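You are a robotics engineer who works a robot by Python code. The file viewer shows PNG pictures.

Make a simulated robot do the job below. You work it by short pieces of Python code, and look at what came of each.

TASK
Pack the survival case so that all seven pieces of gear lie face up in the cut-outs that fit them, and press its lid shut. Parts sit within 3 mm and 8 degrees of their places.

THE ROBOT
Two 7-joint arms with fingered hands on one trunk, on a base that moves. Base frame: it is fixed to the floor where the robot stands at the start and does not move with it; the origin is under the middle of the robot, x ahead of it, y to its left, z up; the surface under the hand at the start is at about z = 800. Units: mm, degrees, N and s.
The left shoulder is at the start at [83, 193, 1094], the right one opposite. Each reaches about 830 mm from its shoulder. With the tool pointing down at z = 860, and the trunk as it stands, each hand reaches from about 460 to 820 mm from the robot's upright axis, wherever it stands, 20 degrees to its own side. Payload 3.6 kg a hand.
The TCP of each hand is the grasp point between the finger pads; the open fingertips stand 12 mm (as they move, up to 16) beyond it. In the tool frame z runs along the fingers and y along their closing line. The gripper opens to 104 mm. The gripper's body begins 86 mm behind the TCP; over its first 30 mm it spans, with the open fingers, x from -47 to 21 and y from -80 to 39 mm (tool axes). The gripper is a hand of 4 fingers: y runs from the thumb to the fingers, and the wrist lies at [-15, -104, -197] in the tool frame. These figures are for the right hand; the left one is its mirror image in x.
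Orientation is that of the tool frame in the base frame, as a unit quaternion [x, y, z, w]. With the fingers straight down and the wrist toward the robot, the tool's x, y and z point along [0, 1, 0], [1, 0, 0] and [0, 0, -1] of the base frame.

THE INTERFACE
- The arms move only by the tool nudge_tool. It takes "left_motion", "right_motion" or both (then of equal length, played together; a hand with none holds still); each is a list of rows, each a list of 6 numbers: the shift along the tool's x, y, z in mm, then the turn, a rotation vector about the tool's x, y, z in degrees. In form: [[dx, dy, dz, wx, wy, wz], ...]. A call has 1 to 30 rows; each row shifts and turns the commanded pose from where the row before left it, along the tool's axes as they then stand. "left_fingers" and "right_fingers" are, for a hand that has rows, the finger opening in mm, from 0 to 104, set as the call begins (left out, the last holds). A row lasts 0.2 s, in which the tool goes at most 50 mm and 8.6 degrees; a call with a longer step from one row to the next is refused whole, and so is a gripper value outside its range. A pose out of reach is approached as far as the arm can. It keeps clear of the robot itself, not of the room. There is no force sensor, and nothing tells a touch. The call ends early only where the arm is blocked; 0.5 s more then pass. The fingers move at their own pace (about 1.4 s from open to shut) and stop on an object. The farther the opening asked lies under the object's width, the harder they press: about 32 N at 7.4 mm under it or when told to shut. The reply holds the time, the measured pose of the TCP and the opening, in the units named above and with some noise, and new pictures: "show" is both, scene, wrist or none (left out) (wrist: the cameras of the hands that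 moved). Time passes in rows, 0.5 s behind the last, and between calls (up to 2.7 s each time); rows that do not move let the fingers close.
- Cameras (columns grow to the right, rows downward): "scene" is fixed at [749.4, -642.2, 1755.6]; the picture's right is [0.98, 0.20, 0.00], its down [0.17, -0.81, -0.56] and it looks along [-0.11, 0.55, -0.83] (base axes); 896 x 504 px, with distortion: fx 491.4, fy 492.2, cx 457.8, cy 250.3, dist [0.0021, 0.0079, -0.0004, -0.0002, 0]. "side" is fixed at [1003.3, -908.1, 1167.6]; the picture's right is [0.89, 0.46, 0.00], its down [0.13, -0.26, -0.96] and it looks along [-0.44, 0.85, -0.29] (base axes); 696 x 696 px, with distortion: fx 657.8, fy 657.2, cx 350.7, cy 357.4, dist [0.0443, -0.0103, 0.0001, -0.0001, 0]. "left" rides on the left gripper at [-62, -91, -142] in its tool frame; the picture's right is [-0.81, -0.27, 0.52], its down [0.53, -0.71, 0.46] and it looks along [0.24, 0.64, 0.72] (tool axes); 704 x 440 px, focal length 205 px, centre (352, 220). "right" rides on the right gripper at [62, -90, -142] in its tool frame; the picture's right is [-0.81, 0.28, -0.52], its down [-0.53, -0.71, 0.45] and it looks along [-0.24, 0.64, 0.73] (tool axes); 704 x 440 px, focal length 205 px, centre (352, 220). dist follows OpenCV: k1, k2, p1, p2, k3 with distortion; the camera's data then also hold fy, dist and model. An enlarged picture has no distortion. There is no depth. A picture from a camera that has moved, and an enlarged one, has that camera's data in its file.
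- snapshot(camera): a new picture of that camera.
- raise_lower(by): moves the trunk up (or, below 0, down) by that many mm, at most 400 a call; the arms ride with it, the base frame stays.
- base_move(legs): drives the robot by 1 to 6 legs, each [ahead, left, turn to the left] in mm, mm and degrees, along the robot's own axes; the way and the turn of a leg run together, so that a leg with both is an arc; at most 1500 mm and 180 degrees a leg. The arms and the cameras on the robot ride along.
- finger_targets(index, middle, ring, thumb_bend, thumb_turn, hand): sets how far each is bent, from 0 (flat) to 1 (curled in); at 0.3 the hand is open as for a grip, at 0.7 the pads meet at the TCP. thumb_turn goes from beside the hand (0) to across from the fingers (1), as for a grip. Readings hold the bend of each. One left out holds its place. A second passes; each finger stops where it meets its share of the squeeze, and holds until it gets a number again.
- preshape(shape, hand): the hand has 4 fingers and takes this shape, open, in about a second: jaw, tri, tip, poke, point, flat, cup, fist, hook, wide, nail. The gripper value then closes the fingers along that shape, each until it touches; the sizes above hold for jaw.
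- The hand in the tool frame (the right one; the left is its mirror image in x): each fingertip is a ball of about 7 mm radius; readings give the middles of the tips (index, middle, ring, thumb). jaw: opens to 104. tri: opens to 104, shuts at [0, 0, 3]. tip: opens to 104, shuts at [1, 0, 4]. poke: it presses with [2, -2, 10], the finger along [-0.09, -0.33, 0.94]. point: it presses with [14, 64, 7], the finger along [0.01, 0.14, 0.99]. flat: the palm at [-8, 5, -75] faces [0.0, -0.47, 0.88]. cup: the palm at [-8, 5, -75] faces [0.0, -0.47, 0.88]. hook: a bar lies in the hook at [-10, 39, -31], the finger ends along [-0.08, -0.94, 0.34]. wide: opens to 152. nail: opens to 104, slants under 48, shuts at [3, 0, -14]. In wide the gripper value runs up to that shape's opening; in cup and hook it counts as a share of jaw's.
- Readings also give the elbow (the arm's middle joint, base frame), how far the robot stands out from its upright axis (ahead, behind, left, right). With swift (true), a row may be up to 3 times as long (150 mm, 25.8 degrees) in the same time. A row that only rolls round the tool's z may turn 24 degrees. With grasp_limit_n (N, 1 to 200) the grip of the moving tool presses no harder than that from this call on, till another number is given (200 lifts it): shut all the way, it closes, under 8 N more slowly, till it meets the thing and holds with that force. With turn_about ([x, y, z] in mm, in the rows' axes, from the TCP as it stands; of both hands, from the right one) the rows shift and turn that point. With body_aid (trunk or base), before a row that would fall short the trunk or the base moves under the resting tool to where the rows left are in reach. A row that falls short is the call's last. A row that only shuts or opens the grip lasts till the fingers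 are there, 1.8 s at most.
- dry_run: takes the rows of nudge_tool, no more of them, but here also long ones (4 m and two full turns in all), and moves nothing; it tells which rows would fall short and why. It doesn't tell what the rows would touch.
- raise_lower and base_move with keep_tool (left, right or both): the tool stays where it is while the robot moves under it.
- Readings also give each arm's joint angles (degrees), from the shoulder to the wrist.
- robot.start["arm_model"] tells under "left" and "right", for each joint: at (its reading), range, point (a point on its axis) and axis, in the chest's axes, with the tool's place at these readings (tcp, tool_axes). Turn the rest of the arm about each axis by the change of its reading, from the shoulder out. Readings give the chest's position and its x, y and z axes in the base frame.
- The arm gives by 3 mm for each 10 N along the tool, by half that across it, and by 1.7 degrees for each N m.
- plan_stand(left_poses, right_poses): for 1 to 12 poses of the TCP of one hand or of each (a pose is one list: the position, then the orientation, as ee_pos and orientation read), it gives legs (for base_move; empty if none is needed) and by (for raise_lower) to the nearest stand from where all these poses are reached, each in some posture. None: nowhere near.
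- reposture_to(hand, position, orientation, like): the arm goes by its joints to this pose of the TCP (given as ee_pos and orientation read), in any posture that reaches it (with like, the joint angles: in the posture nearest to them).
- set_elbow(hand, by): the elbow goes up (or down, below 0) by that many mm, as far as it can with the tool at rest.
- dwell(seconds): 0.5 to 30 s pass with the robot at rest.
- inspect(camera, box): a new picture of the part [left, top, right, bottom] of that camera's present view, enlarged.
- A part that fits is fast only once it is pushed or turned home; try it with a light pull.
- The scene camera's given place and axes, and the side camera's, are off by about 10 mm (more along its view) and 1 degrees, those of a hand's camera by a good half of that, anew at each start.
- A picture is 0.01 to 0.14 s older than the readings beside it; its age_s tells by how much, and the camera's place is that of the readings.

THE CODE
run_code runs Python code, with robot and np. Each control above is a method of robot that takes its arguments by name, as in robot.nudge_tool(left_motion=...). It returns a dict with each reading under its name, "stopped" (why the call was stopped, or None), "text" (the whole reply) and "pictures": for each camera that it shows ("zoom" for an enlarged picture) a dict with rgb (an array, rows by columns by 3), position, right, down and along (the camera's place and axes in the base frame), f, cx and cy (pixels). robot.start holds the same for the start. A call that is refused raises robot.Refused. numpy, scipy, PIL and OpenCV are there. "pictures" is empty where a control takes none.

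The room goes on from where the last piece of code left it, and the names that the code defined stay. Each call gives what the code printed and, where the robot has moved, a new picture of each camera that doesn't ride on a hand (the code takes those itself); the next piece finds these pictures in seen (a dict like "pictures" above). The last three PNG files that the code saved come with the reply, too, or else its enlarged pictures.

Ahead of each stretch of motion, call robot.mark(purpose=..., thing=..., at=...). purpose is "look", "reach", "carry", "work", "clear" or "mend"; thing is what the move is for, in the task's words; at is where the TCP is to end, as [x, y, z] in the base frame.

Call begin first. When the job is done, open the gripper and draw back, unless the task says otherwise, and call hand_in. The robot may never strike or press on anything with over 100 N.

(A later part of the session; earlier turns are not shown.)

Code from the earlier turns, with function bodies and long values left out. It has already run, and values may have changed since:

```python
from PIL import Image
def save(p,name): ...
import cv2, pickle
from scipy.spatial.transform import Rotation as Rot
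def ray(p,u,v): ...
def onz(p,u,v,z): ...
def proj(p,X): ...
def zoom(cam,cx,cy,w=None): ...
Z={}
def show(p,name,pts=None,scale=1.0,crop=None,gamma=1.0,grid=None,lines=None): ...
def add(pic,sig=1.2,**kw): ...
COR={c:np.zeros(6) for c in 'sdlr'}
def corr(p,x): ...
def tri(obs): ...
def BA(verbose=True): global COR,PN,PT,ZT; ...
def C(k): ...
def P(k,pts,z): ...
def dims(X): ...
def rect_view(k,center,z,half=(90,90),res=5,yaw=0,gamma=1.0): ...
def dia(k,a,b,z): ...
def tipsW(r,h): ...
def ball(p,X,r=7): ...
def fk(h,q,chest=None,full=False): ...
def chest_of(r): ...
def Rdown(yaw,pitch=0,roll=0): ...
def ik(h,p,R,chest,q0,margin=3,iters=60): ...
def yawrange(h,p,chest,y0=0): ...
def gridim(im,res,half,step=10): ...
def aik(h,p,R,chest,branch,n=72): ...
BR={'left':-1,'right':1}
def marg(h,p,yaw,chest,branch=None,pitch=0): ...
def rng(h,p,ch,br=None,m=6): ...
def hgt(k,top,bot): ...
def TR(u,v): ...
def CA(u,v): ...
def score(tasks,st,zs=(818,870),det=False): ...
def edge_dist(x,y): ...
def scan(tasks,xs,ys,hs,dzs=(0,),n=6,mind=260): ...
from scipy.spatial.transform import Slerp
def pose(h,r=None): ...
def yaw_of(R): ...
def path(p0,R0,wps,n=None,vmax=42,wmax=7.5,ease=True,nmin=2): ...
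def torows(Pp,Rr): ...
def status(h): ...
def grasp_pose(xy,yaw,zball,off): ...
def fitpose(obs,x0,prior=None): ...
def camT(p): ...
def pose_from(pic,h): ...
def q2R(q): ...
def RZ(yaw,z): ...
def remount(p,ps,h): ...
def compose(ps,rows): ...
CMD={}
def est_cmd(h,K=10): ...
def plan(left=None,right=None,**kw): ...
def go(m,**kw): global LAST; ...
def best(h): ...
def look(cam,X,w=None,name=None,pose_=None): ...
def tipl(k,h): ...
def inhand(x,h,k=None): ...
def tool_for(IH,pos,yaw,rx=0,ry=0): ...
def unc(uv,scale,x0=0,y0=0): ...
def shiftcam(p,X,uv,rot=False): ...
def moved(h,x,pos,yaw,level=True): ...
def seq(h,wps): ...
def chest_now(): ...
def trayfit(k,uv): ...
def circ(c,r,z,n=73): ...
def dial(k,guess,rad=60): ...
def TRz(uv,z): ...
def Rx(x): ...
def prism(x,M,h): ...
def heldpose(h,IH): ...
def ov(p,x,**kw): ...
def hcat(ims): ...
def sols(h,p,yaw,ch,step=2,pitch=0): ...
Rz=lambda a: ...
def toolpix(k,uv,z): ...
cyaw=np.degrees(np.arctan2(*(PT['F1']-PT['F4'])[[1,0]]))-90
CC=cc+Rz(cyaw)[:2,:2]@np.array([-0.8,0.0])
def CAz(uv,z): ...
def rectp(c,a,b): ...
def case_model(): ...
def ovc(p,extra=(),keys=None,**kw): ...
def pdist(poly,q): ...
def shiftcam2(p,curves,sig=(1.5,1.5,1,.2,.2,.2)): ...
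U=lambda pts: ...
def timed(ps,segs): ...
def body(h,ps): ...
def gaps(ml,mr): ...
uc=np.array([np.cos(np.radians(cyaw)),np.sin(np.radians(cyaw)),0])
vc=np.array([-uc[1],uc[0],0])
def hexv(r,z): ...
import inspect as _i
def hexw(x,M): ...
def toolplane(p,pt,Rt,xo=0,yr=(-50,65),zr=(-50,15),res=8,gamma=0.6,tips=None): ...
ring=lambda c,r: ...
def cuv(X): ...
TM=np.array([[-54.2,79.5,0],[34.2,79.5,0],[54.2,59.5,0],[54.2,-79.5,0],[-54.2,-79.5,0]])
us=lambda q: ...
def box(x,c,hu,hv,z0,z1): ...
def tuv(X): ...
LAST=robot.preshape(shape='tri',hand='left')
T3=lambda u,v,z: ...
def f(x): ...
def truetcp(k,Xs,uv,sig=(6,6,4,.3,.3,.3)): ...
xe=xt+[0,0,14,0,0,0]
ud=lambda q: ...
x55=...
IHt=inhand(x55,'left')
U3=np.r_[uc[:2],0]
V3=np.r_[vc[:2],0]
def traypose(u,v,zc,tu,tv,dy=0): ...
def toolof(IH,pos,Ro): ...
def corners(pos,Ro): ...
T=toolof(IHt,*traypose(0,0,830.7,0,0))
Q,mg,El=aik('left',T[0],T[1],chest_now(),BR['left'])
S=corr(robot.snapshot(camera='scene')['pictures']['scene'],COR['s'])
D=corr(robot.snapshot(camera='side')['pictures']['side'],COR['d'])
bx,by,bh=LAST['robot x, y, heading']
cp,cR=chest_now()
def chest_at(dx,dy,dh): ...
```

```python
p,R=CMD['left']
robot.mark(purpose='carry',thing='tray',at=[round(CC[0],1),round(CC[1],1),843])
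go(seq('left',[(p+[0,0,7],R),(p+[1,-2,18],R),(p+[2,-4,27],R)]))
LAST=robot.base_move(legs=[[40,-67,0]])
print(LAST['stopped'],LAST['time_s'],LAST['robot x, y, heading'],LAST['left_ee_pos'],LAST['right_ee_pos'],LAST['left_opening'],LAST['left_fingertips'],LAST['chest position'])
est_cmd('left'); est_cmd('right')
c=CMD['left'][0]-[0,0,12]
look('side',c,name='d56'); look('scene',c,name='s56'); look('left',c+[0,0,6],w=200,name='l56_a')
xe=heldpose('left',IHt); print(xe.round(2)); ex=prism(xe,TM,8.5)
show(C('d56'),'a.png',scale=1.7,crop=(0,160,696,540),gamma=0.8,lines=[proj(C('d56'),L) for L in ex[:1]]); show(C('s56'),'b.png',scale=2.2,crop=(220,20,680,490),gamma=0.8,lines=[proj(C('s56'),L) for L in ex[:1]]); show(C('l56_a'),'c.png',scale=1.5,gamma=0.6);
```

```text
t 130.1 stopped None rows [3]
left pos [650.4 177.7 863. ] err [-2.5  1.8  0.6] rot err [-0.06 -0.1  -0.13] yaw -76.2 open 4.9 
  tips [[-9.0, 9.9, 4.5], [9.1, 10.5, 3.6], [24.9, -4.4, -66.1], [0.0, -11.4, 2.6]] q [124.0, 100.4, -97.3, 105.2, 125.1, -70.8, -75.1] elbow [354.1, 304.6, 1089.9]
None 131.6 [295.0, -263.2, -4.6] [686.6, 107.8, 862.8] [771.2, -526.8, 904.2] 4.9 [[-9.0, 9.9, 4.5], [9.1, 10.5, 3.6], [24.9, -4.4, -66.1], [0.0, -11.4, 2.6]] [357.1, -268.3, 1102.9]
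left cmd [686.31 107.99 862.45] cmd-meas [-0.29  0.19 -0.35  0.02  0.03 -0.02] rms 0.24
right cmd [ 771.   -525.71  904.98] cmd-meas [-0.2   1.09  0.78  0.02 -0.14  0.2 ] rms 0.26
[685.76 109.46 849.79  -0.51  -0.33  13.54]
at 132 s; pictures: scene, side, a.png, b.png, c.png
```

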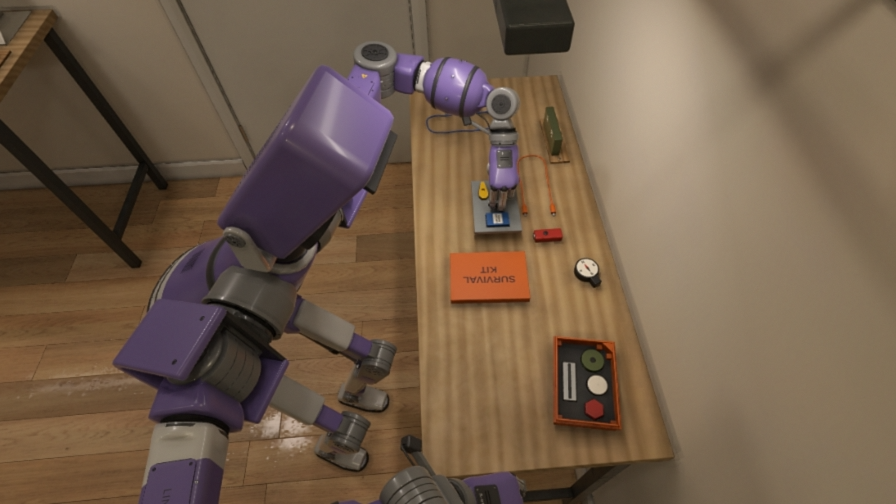

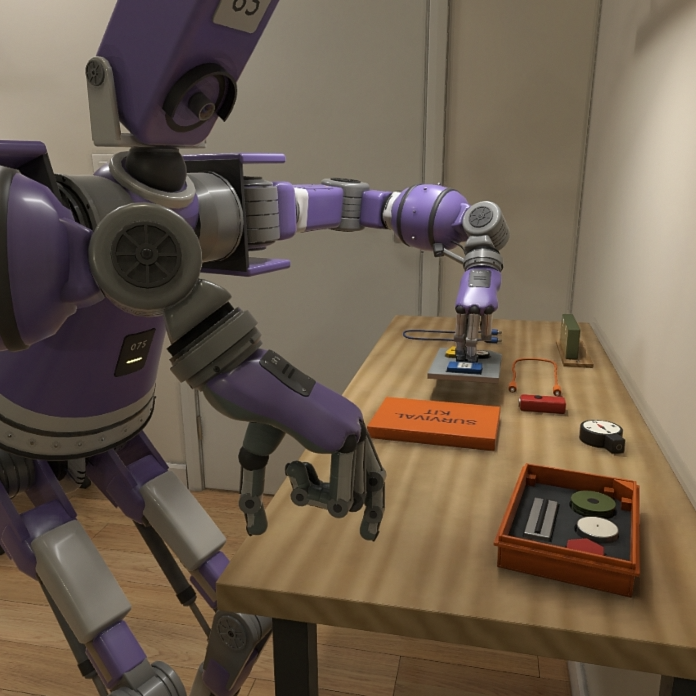

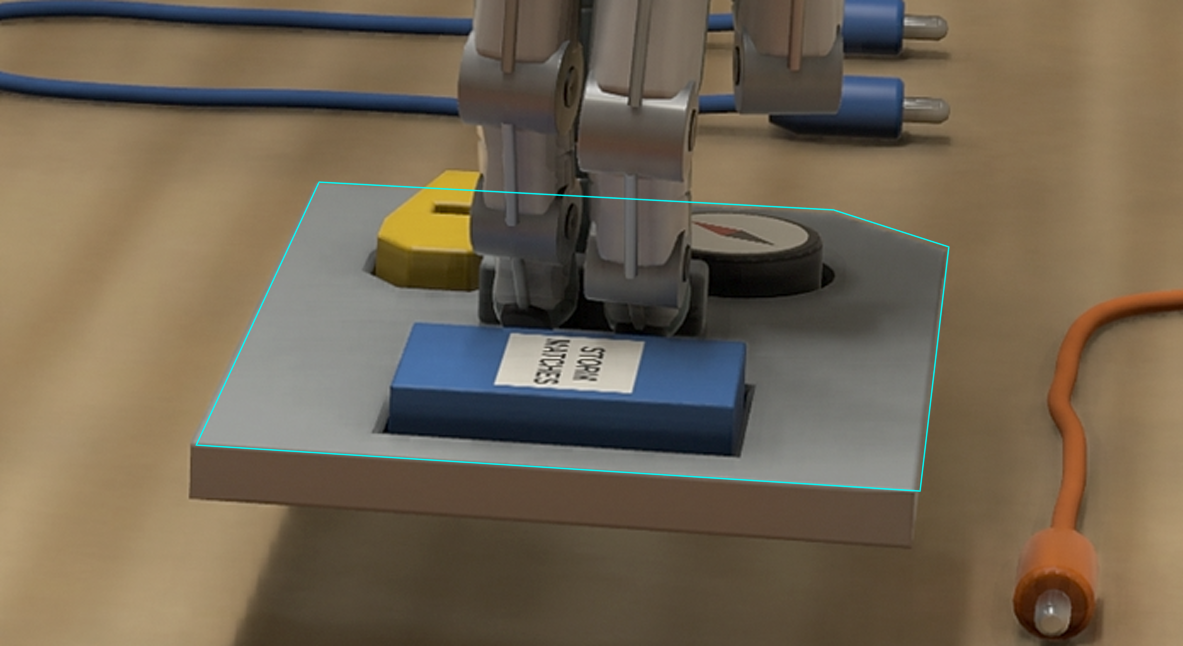

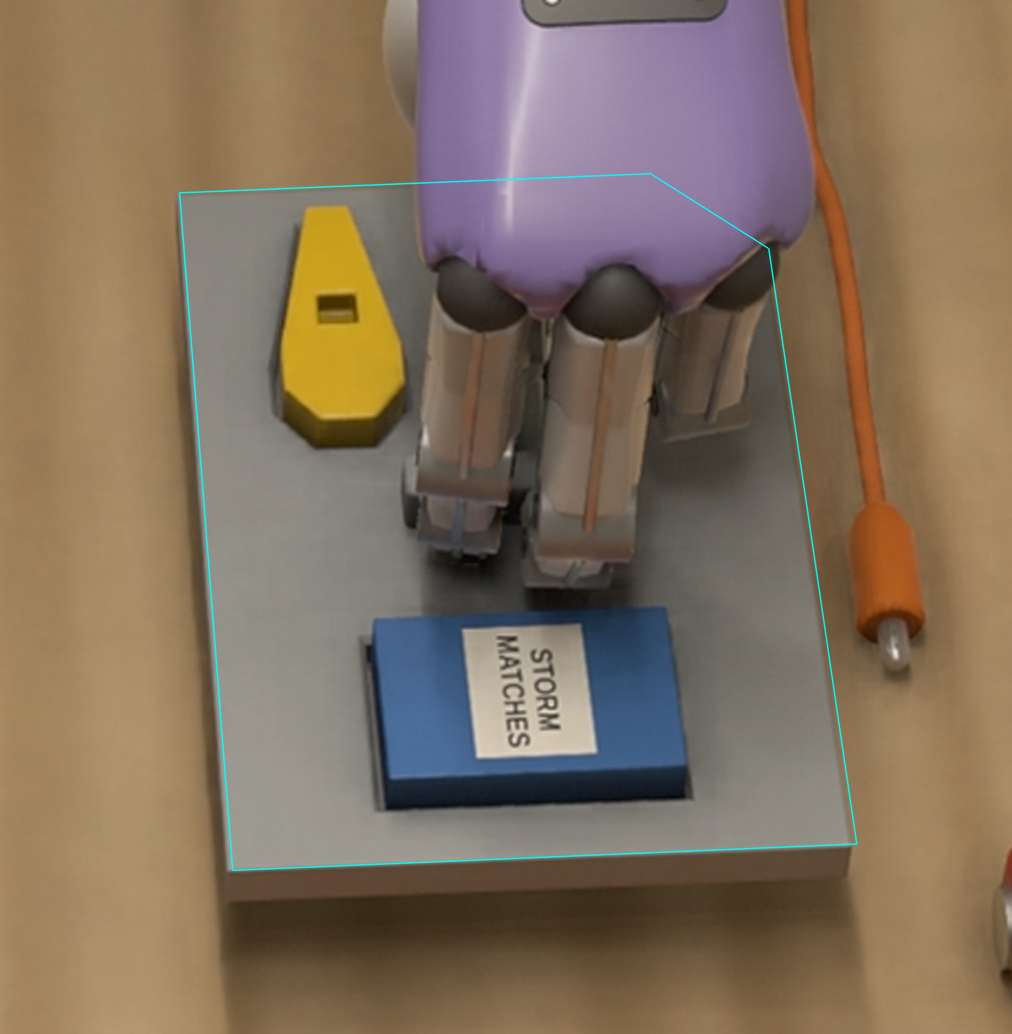

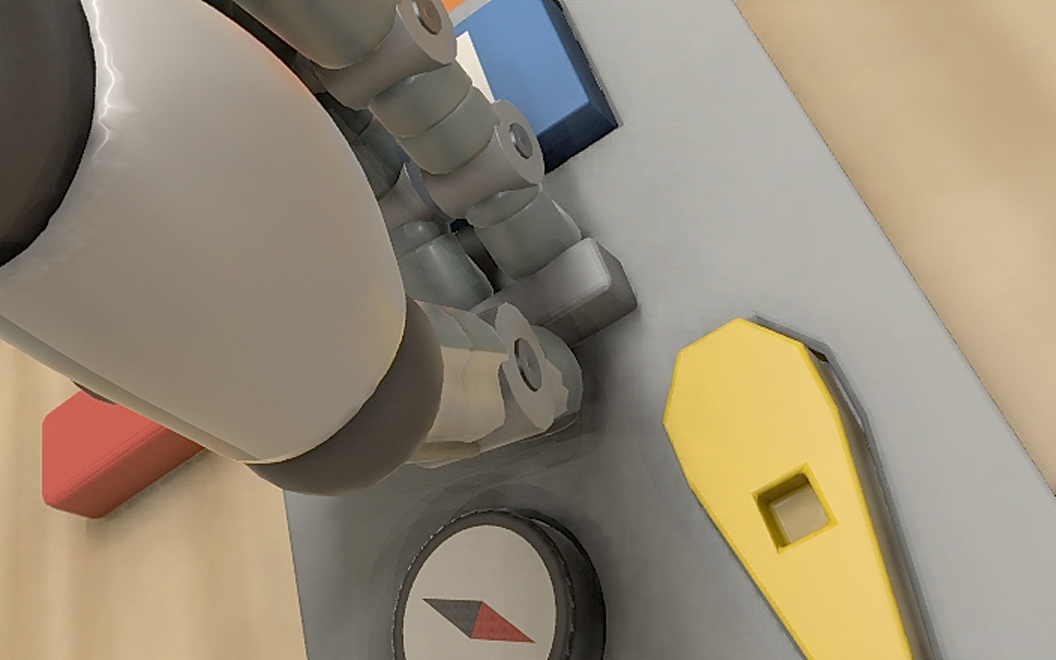

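```python
TU,TV=2.2,-1.8
pos,Ro=traypose(1.5,1.5,851,TU,TV); T=toolof(IHt,pos+[2,0,0],Ro)
A=CMD['left']; Sl=Slerp([0,1],Rot.from_matrix([A[1],T[1]]))
wp=[(A[0]*(1-f)+T[0]*f+[0,0,dz],Sl(f).as_matrix()) for f,dz in[(0.15,7),(0.5,11),(0.8,10),(0.96,7)]]+[T]
m=torows(*path(*A,wp,vmax=30))
print(np.linalg.norm(np.array(m)[:,:3],axis=1).round(0)); d=robot.dry_run(left_motion=m); print(d['text'].split('\n')[0])
assert d['text'].startswith('every')
robot.mark(purpose='carry',thing='tray',at=[round(CC[0],1),round(CC[1],1),843])
go({'left_motion':m})
def shots(n,z=840):
    look('side',np.r_[CC[:2],z-8],w=150,name=f'd{n}'); look('scene',np.r_[CC[:2],z-3],w=190,name=f's{n}'); look('right',np.r_[CC[:2],z-10],w=130,name=f'r{n}_a'); look('left',np.r_[CC[:2],z],w=420,name=f'l{n}_a')
shots(57)
show(Z['d57'],'a.png',scale=1.5,gamma=0.7); show(Z['s57'],'b.png',scale=2,crop=(220,0,680,504),gamma=0.7); show(Z['r57_a'],'c.png',scale=1.5,gamma=0.7);
```

```text
[15. 28. 28. 29. 30. 30. 30. 30. 30. 30. 30. 29. 29. 30. 28. 19.  9.]
every row is in reach
t 135.4 stopped None rows [17]
left pos [ 922.7 -276.9  863.9] err [-1.6 -1.7  0.2] rot err [0.09 0.14 0.28] yaw -84.5 open 4.9 
  tips [[-9.0, 9.9, 4.5], [9.1, 10.5, 3.6], [24.9, -4.4, -66.1], [0.0, -11.4, 2.6]] q [121.1, 23.8, -93.2, 62.1, 115.8, -59.5, -50.0] elbow [693.2, -3.2, 1084.6]
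at 135 s; pictures: scene, side, a.png, b.png, c.png
```

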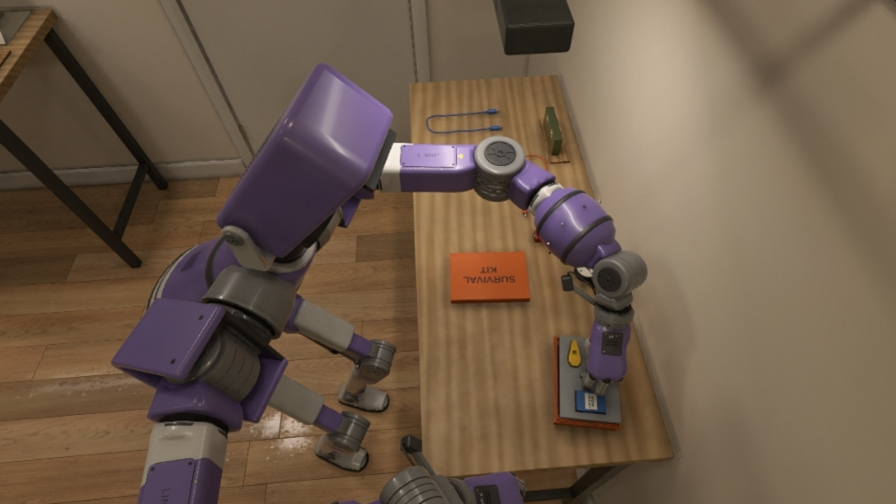

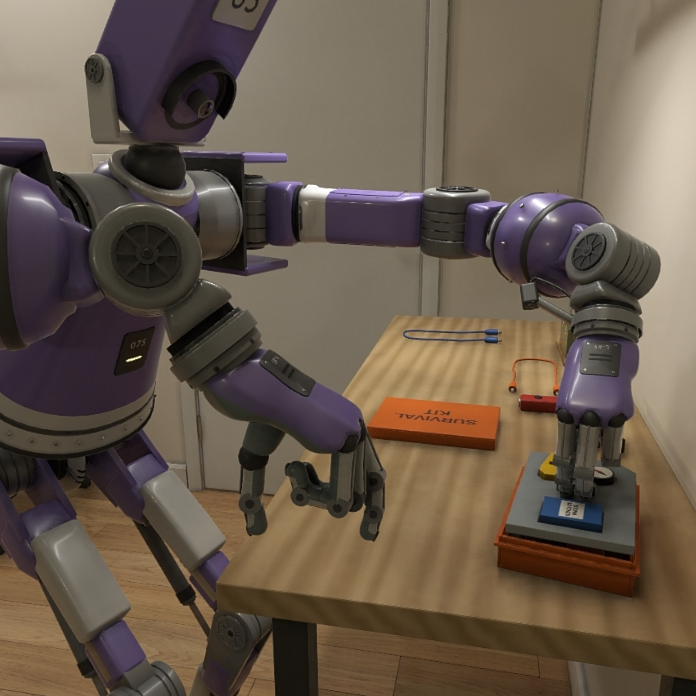

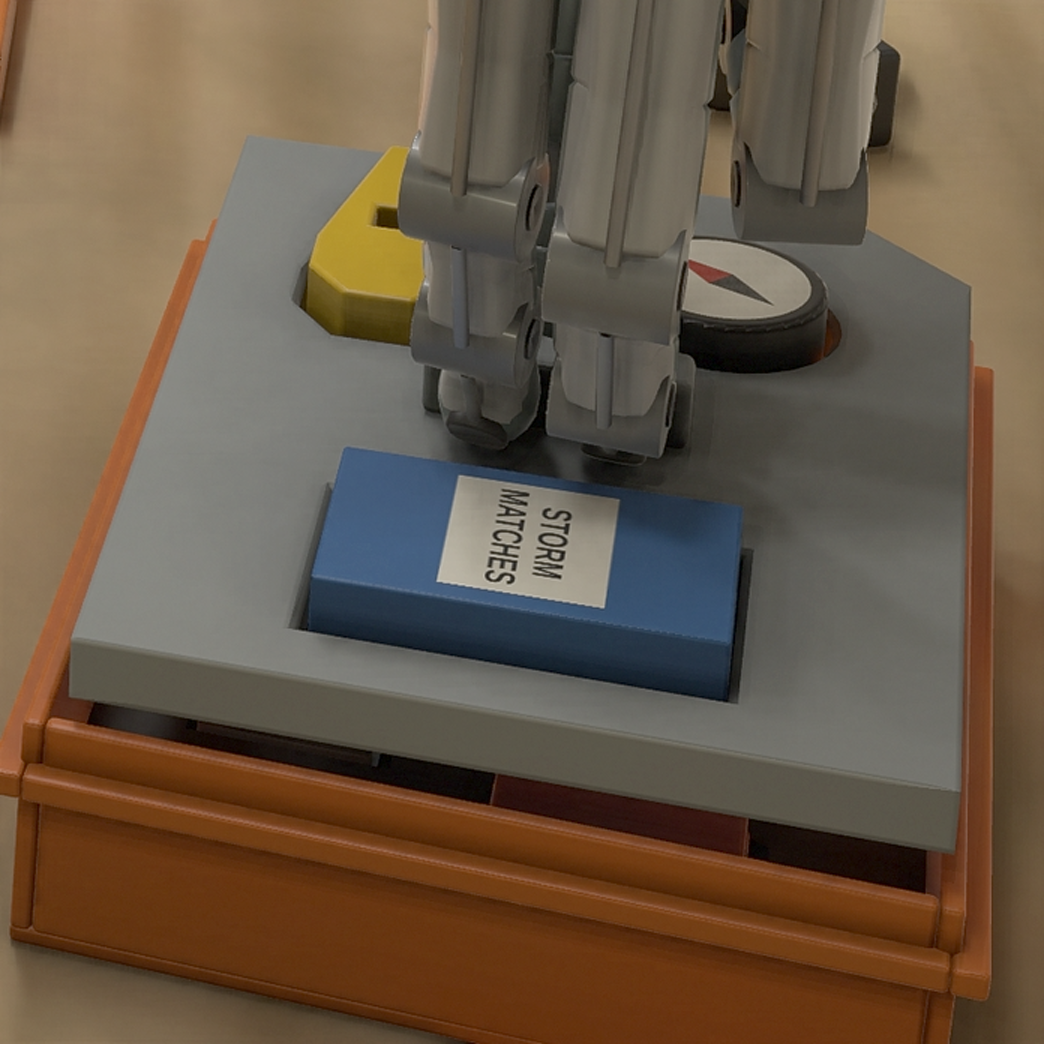

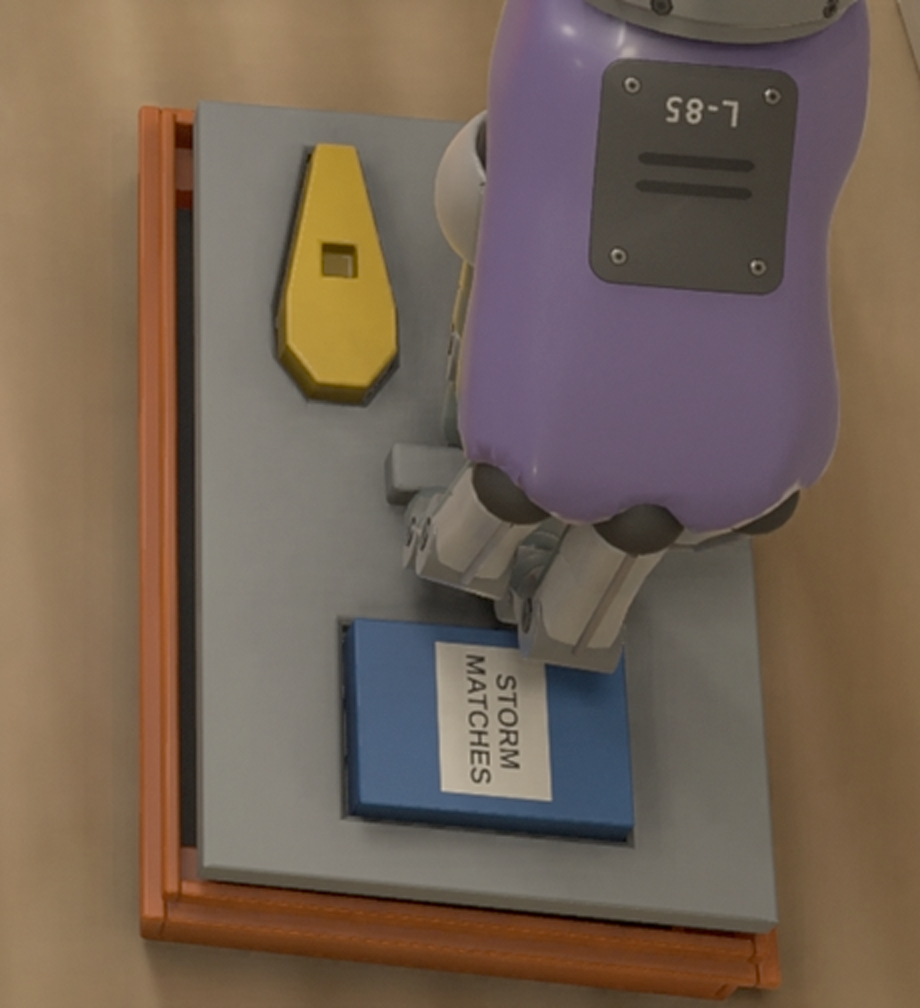

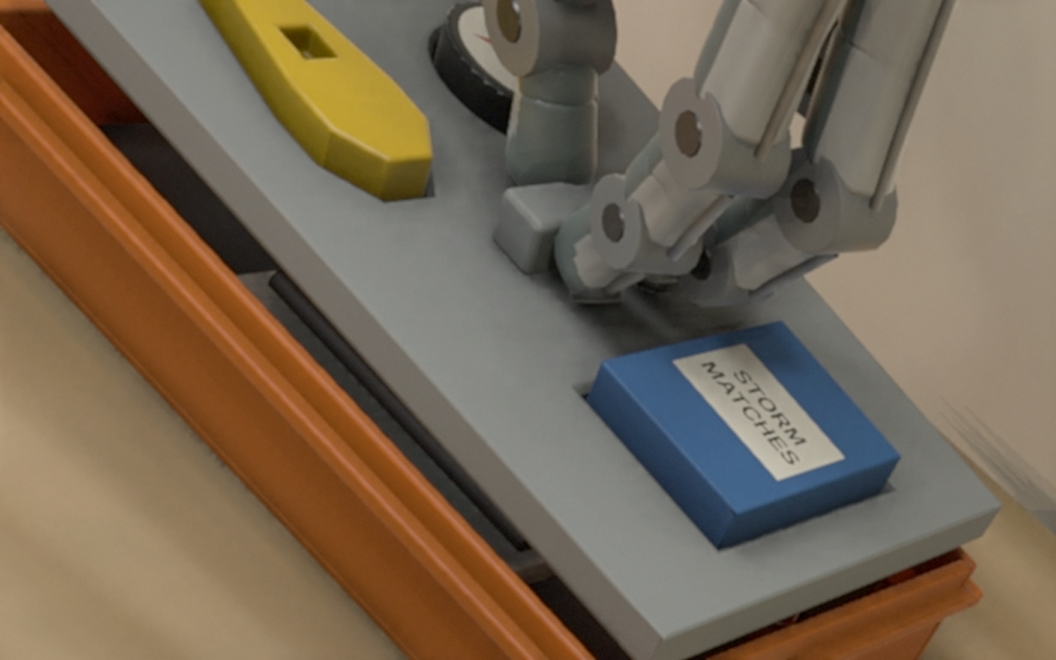

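```python
TB=TM-[0,0,8.5]
us=lambda q:unc(q,2,220,0)
def eul(pos,Ro): return np.r_[pos,Rot.from_matrix(Ro).as_euler('xyz',degrees=True)]
x57=fitpose([(C('d57'),np.vstack([TM[[0,2,3,4]],TB[[3,4]]]),U([(247,136),(971,287),(960,792),(71,639),(955,850),(69,697)])),(C('s57'),TM[[0,4,3]],us([(199,101),(203,866),(777,921)]))],eul(pos,Ro),prior=[5,5,5,3,3,3])
def rep(x):
    print('centre',cuv(x[:3]).round(2),'tilt',x[3:5].round(2),'dyaw',round(x[5]-cyaw,2)); print(corners(x[:3],Rx(x)).round(2))
rep(x57)
def tov(n,x,extra=()):
    ex=prism(x,TM,8.5)+list(extra)
    Image.fromarray(ovc(C(f'd{n}'),ex,keys=['top','out'],scale=1.5,gamma=0.7)).save('a.png')
    Image.fromarray(ovc(C(f's{n}'),ex,keys=['top','out'],scale=2,crop=(220,0,680,504),gamma=0.7)).save('b.png')
    Image.fromarray(ovc(C(f'r{n}_a'),ex,keys=['top','out'],scale=1.5,gamma=0.7)).save('c.png')
tov(57,x57)
```

```text
fit [ 922.17 -275.75  850.26    1.82   -1.62    4.98] sd [0.09 0.26 0.18 0.08 0.11 0.07] maxres 1.01
centre [[  1.36  -1.3  850.26]] tilt [ 1.82 -1.62] dyaw 0.04
[[-52.71  78.39 842.75]
 [ 35.66  78.45 845.25]
 [ 55.68  58.48 845.18]
 [ 55.91 -80.45 840.78]
 [-52.45 -80.53 837.72]]
at 135 s; pictures: a.png, b.png, c.png
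```

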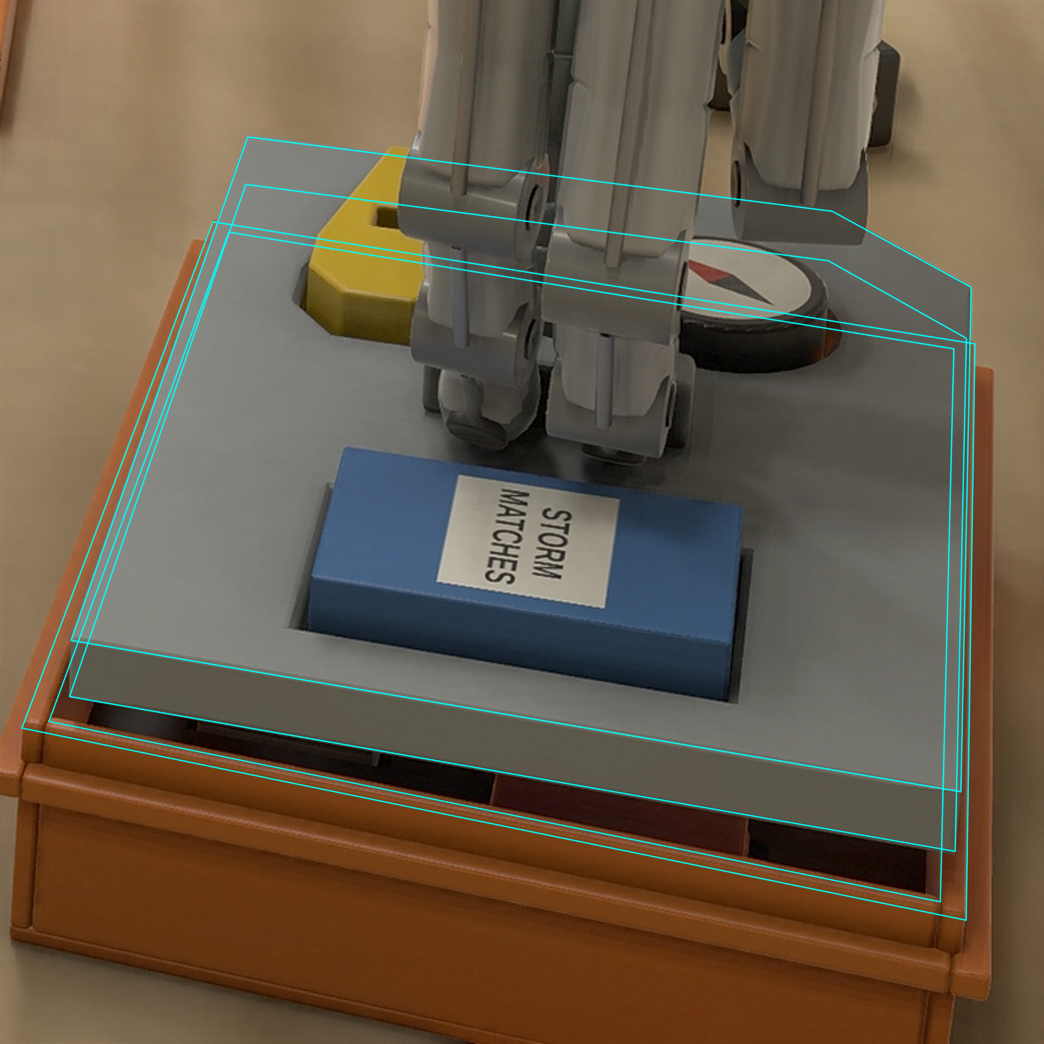

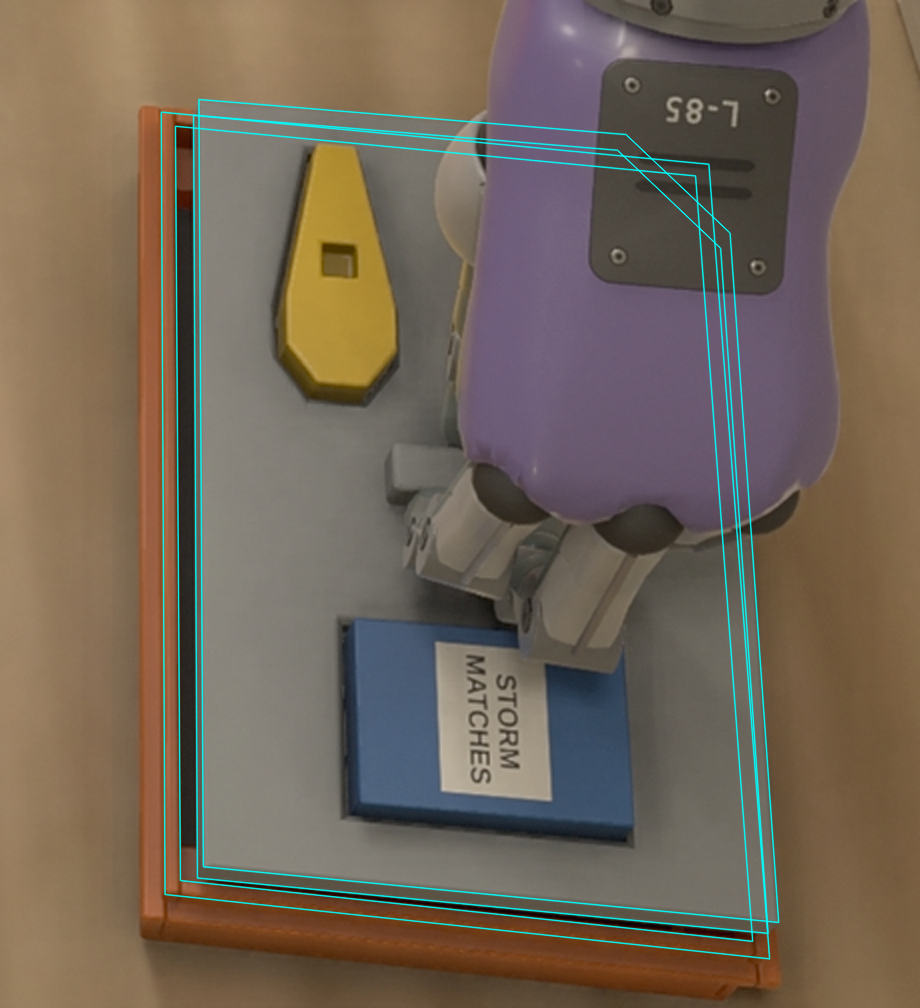

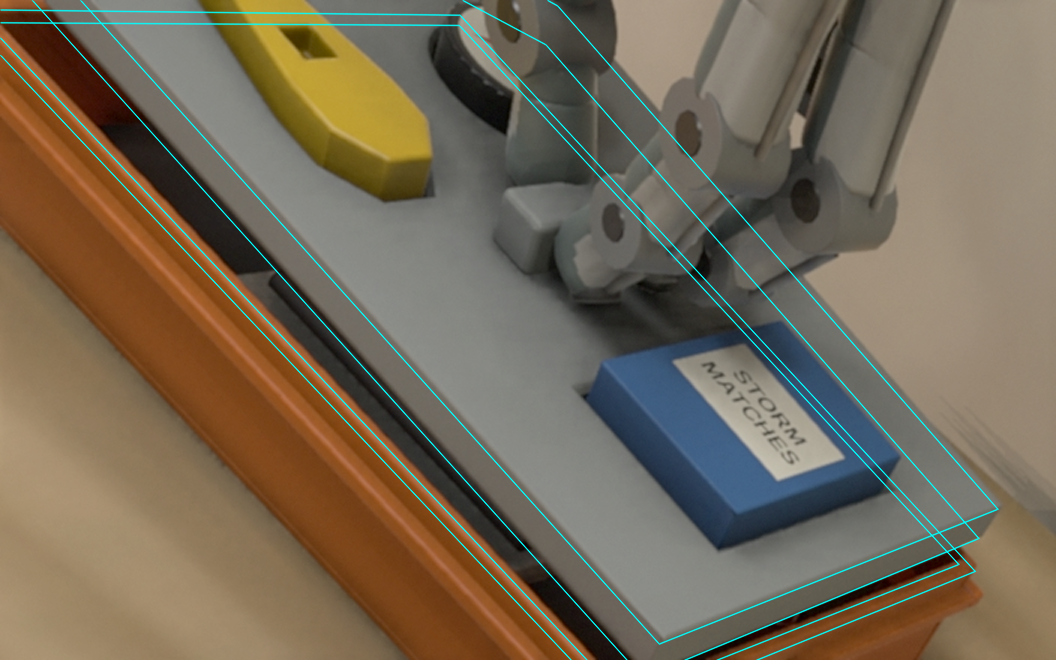

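```python
W3=lambda u,v,z:np.r_[CA(u,v)[:2],z]
def crop_at(k,X,half=40,scale=5,gamma=0.7,lines=()):
    p=C(k) if isinstance(k,str) else k; uv=proj(p,np.array([X]))[0]; x0,y0=int(uv[0]-half),int(uv[1]-half)
    pad=cv2.copyMakeBorder(p['rgb'],100,100,100,100,cv2.BORDER_CONSTANT); q=dict(p); q['rgb']=pad
    im=show(q,None,scale=scale,crop=(x0+100,y0+100,x0+100+2*half,y0+100+2*half),gamma=gamma,lines=[proj(p,L)+100 for L in lines])
    return im,(x0,y0)
def rimlines(du=0,dv=0,z=833.1,hu=55,hv=80,zfl=826.2):
    L=[]
    for a,b in((hu,hv),(hu+3,hv+3)): L.append(np.array([W3(du+s*a,dv+t*b,z) for s,t in[(-1,-1),(1,-1),(1,1),(-1,1),(-1,-1)]]))
    for s in(-1,1):
        for t in(-1,1): L.append(np.array([W3(du+s*hu,dv+t*hv,z),W3(du+s*hu,dv+t*hv,812.2)])); L.append(np.array([W3(du+s*(hu+3),dv+t*(hv+3),z),W3(du+s*(hu+3),dv+t*(hv+3),800.6)]))
    return L
L=rimlines()
rows=[]
for k,h,sc in(('d51',50,3),('s51',25,6),('l51_a',25,6)):
    rows.append(np.hstack([crop_at(k,W3(u,v,829),h,sc,lines=L)[0] for u,v in[(-56,-81),(56,-81),(-56,81),(56,81)]]))
Image.fromarray(np.vstack(rows)).save('a.png')
rows=[]
for k,h,sc in(('d51',50,3),('s51',25,6),('l51_a',25,6)):
    rows.append(np.hstack([crop_at(k,W3(u,v,829),h,sc)[0] for u,v in[(-56,-81),(56,-81),(-56,81),(56,81)]]))
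Image.fromarray(np.vstack(rows)).save('b.png')
```

```text
at 135 s; pictures: a.png, b.png
```

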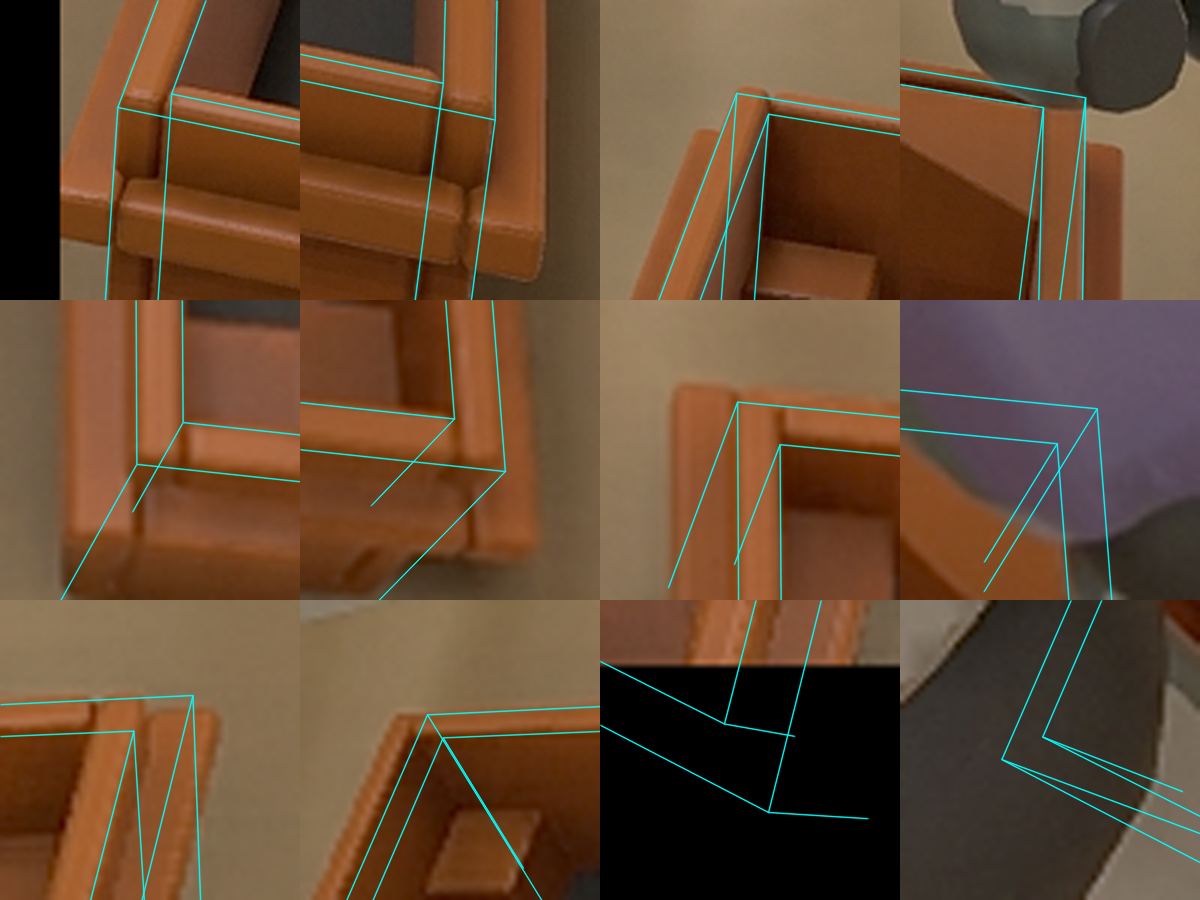

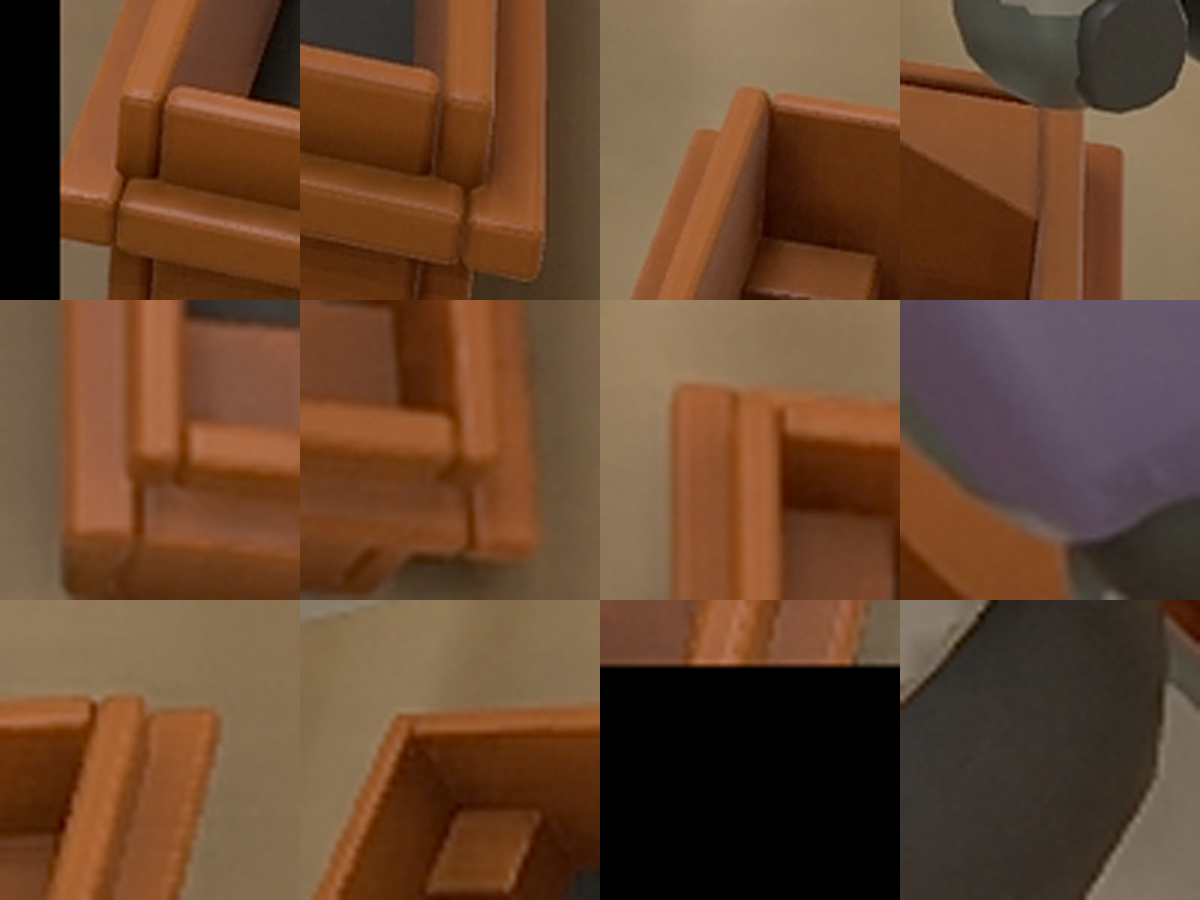

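```python
ZR=834.1; UW=-55.25; VW=-80.1
def by_corner(cu,cv,cz,tu,tv,dy=0):
    Ro=Rz(cyaw+dy)@Rot.from_euler('xy',[tu,tv],degrees=True).as_matrix()
    return W3(cu,cv,cz)-Ro@TB[4],Ro
def retarget(h,x,pos,Ro):
    D=Ro@Rx(x).T; p,R=CMD[h]; return pos+D@(p-x[:3]),D@R
w1=by_corner(UW+2.0,VW+2.2,836.3,2.0,-2.3); w2=by_corner(UW+2.0,VW+2.2,831.8,2.0,-2.3)
print(corners(*w2).round(1))
T1_=retarget('left',x57,*w1); T2_=retarget('left',x57,*w2); print(T1_[0]-CMD['left'][0],T2_[0]-CMD['left'][0])
go(seq('left',[T1_,T2_]))
shots(58)
tov(58,eul(*w2))
```

```text
[[-53.5  81.  837.3]
 [ 34.9  81.  840.9]
 [ 54.9  61.  841. ]
 [ 55.1 -77.9 836.2]
 [-53.2 -77.9 831.8]]
[-1.2776561   2.40858275 -0.49636956] [-1.2776561   2.40858275 -4.99636956]
t 136.3 stopped None rows [2]
left pos [ 922.9 -273.9  856.6] err [-0.1 -1.1 -2.1] rot err [-0.11 -0.11  0.19] yaw -84.6 open 4.9 
  tips [[-9.0, 9.9, 4.5], [9.1, 10.5, 3.6], [24.9, -4.4, -66.1], [0.0, -11.4, 2.6]] q [120.7, 24.8, -93.5, 63.7, 114.8, -58.2, -49.8] elbow [691.0, 3.7, 1081.6]
at 136 s; pictures: scene, side, a.png, b.png, c.png
```

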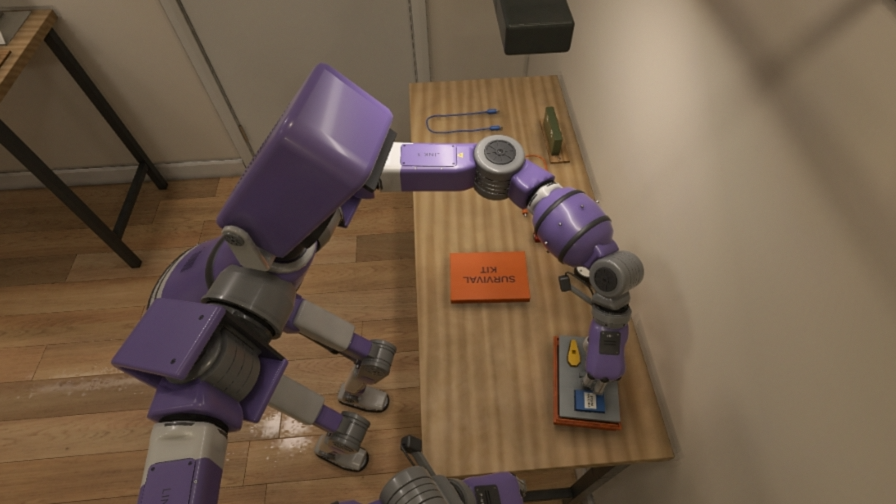

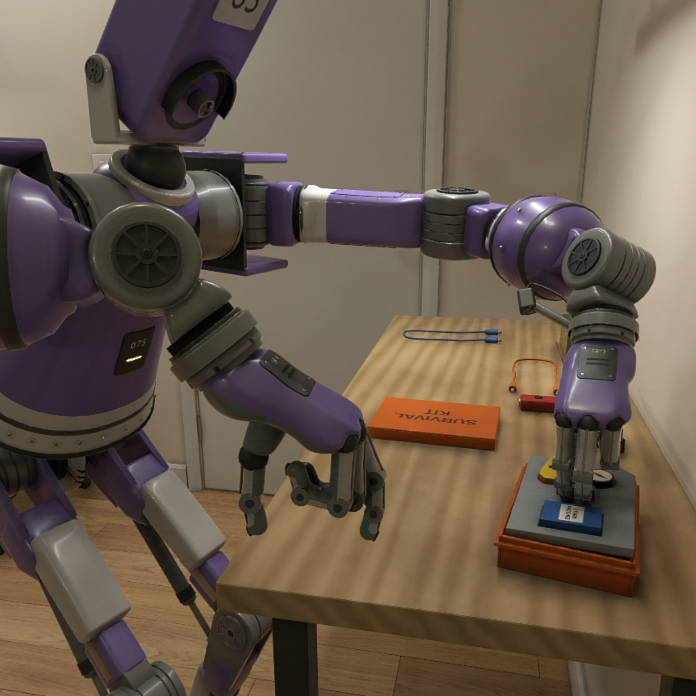

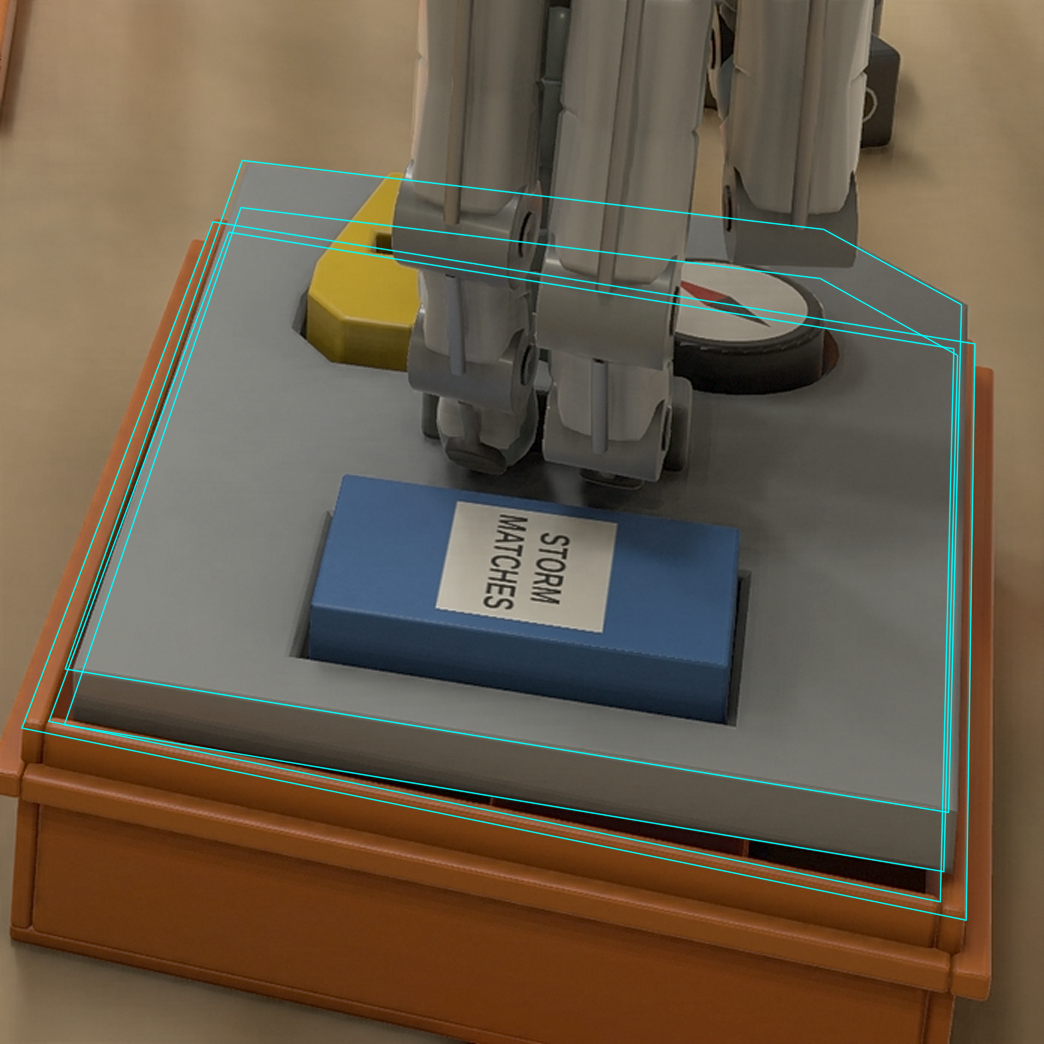

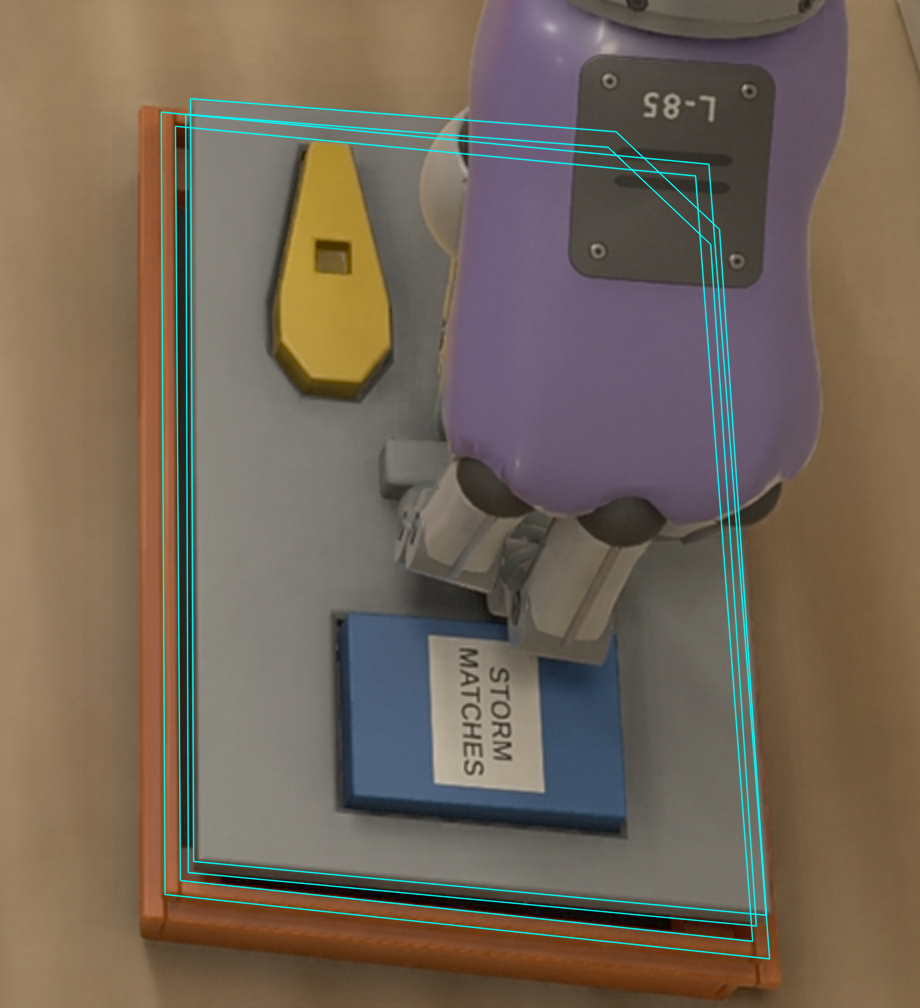

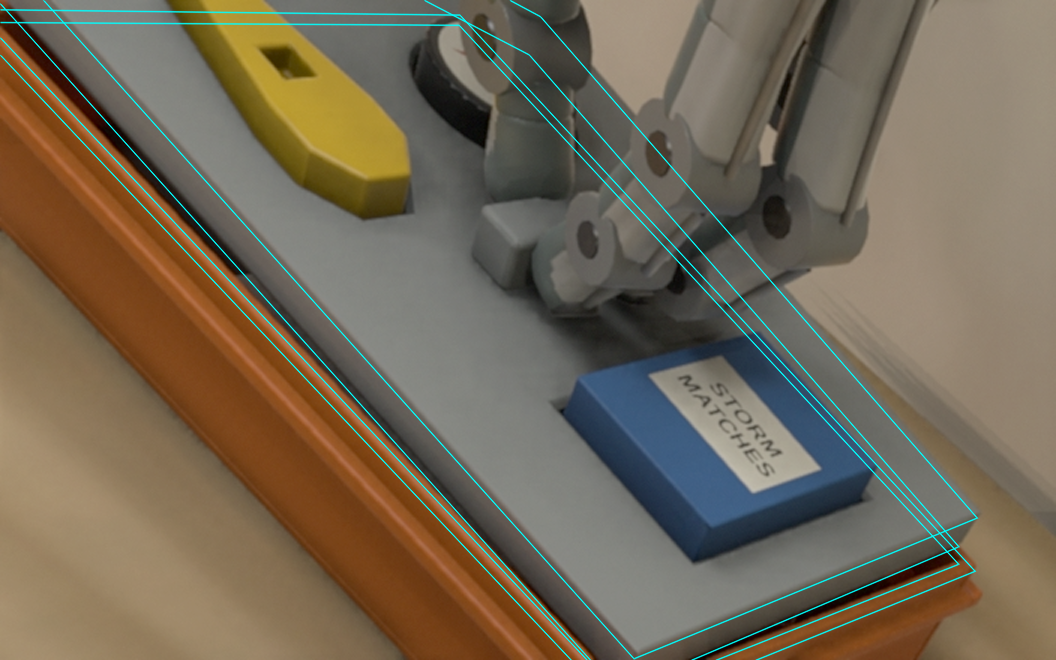

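```python
x58=fitpose([(C('d58'),np.vstack([TM[[0,2,3,4]],TB[[3]]]),U([(246,161),(967,304),(957,811),(74,671),(953,870)])),(C('s58'),TM[[0,4,3]],us([(193,100),(197,857),(770,912)]))],eul(*w2),prior=[5,5,5,3,3,3])
rep(x58)
def cornerviews(n,x):
    L=prism(x,TM,8.5); rows=[]
    for ln in((),L):
        for k,h,sc in((f'd{n}',50,3),(f's{n}',25,6)):
            rows.append(np.hstack([crop_at(k,W3(u,v,min(x[2]-5,837)),h,sc,lines=ln)[0] for u,v in[(-54,-80),(54,-80),(-54,80),(54,62)]]))
    Image.fromarray(np.vstack(rows)).save('a.png')
cornerviews(58,x58)
```

```text
fit [ 921.88 -272.57  844.99    1.98   -2.46    5.05] sd [0.09 0.27 0.19 0.09 0.12 0.07] maxres 1.43
centre [[  1.34   1.89 844.99]] tilt [ 1.98 -2.46] dyaw 0.11
[[-52.72  81.52 836.91]
 [ 35.6   81.7  840.71]
 [ 55.65  61.75 840.88]
 [ 56.13 -77.17 836.09]
 [-52.17 -77.38 831.43]]
at 136 s; pictures: a.png
```

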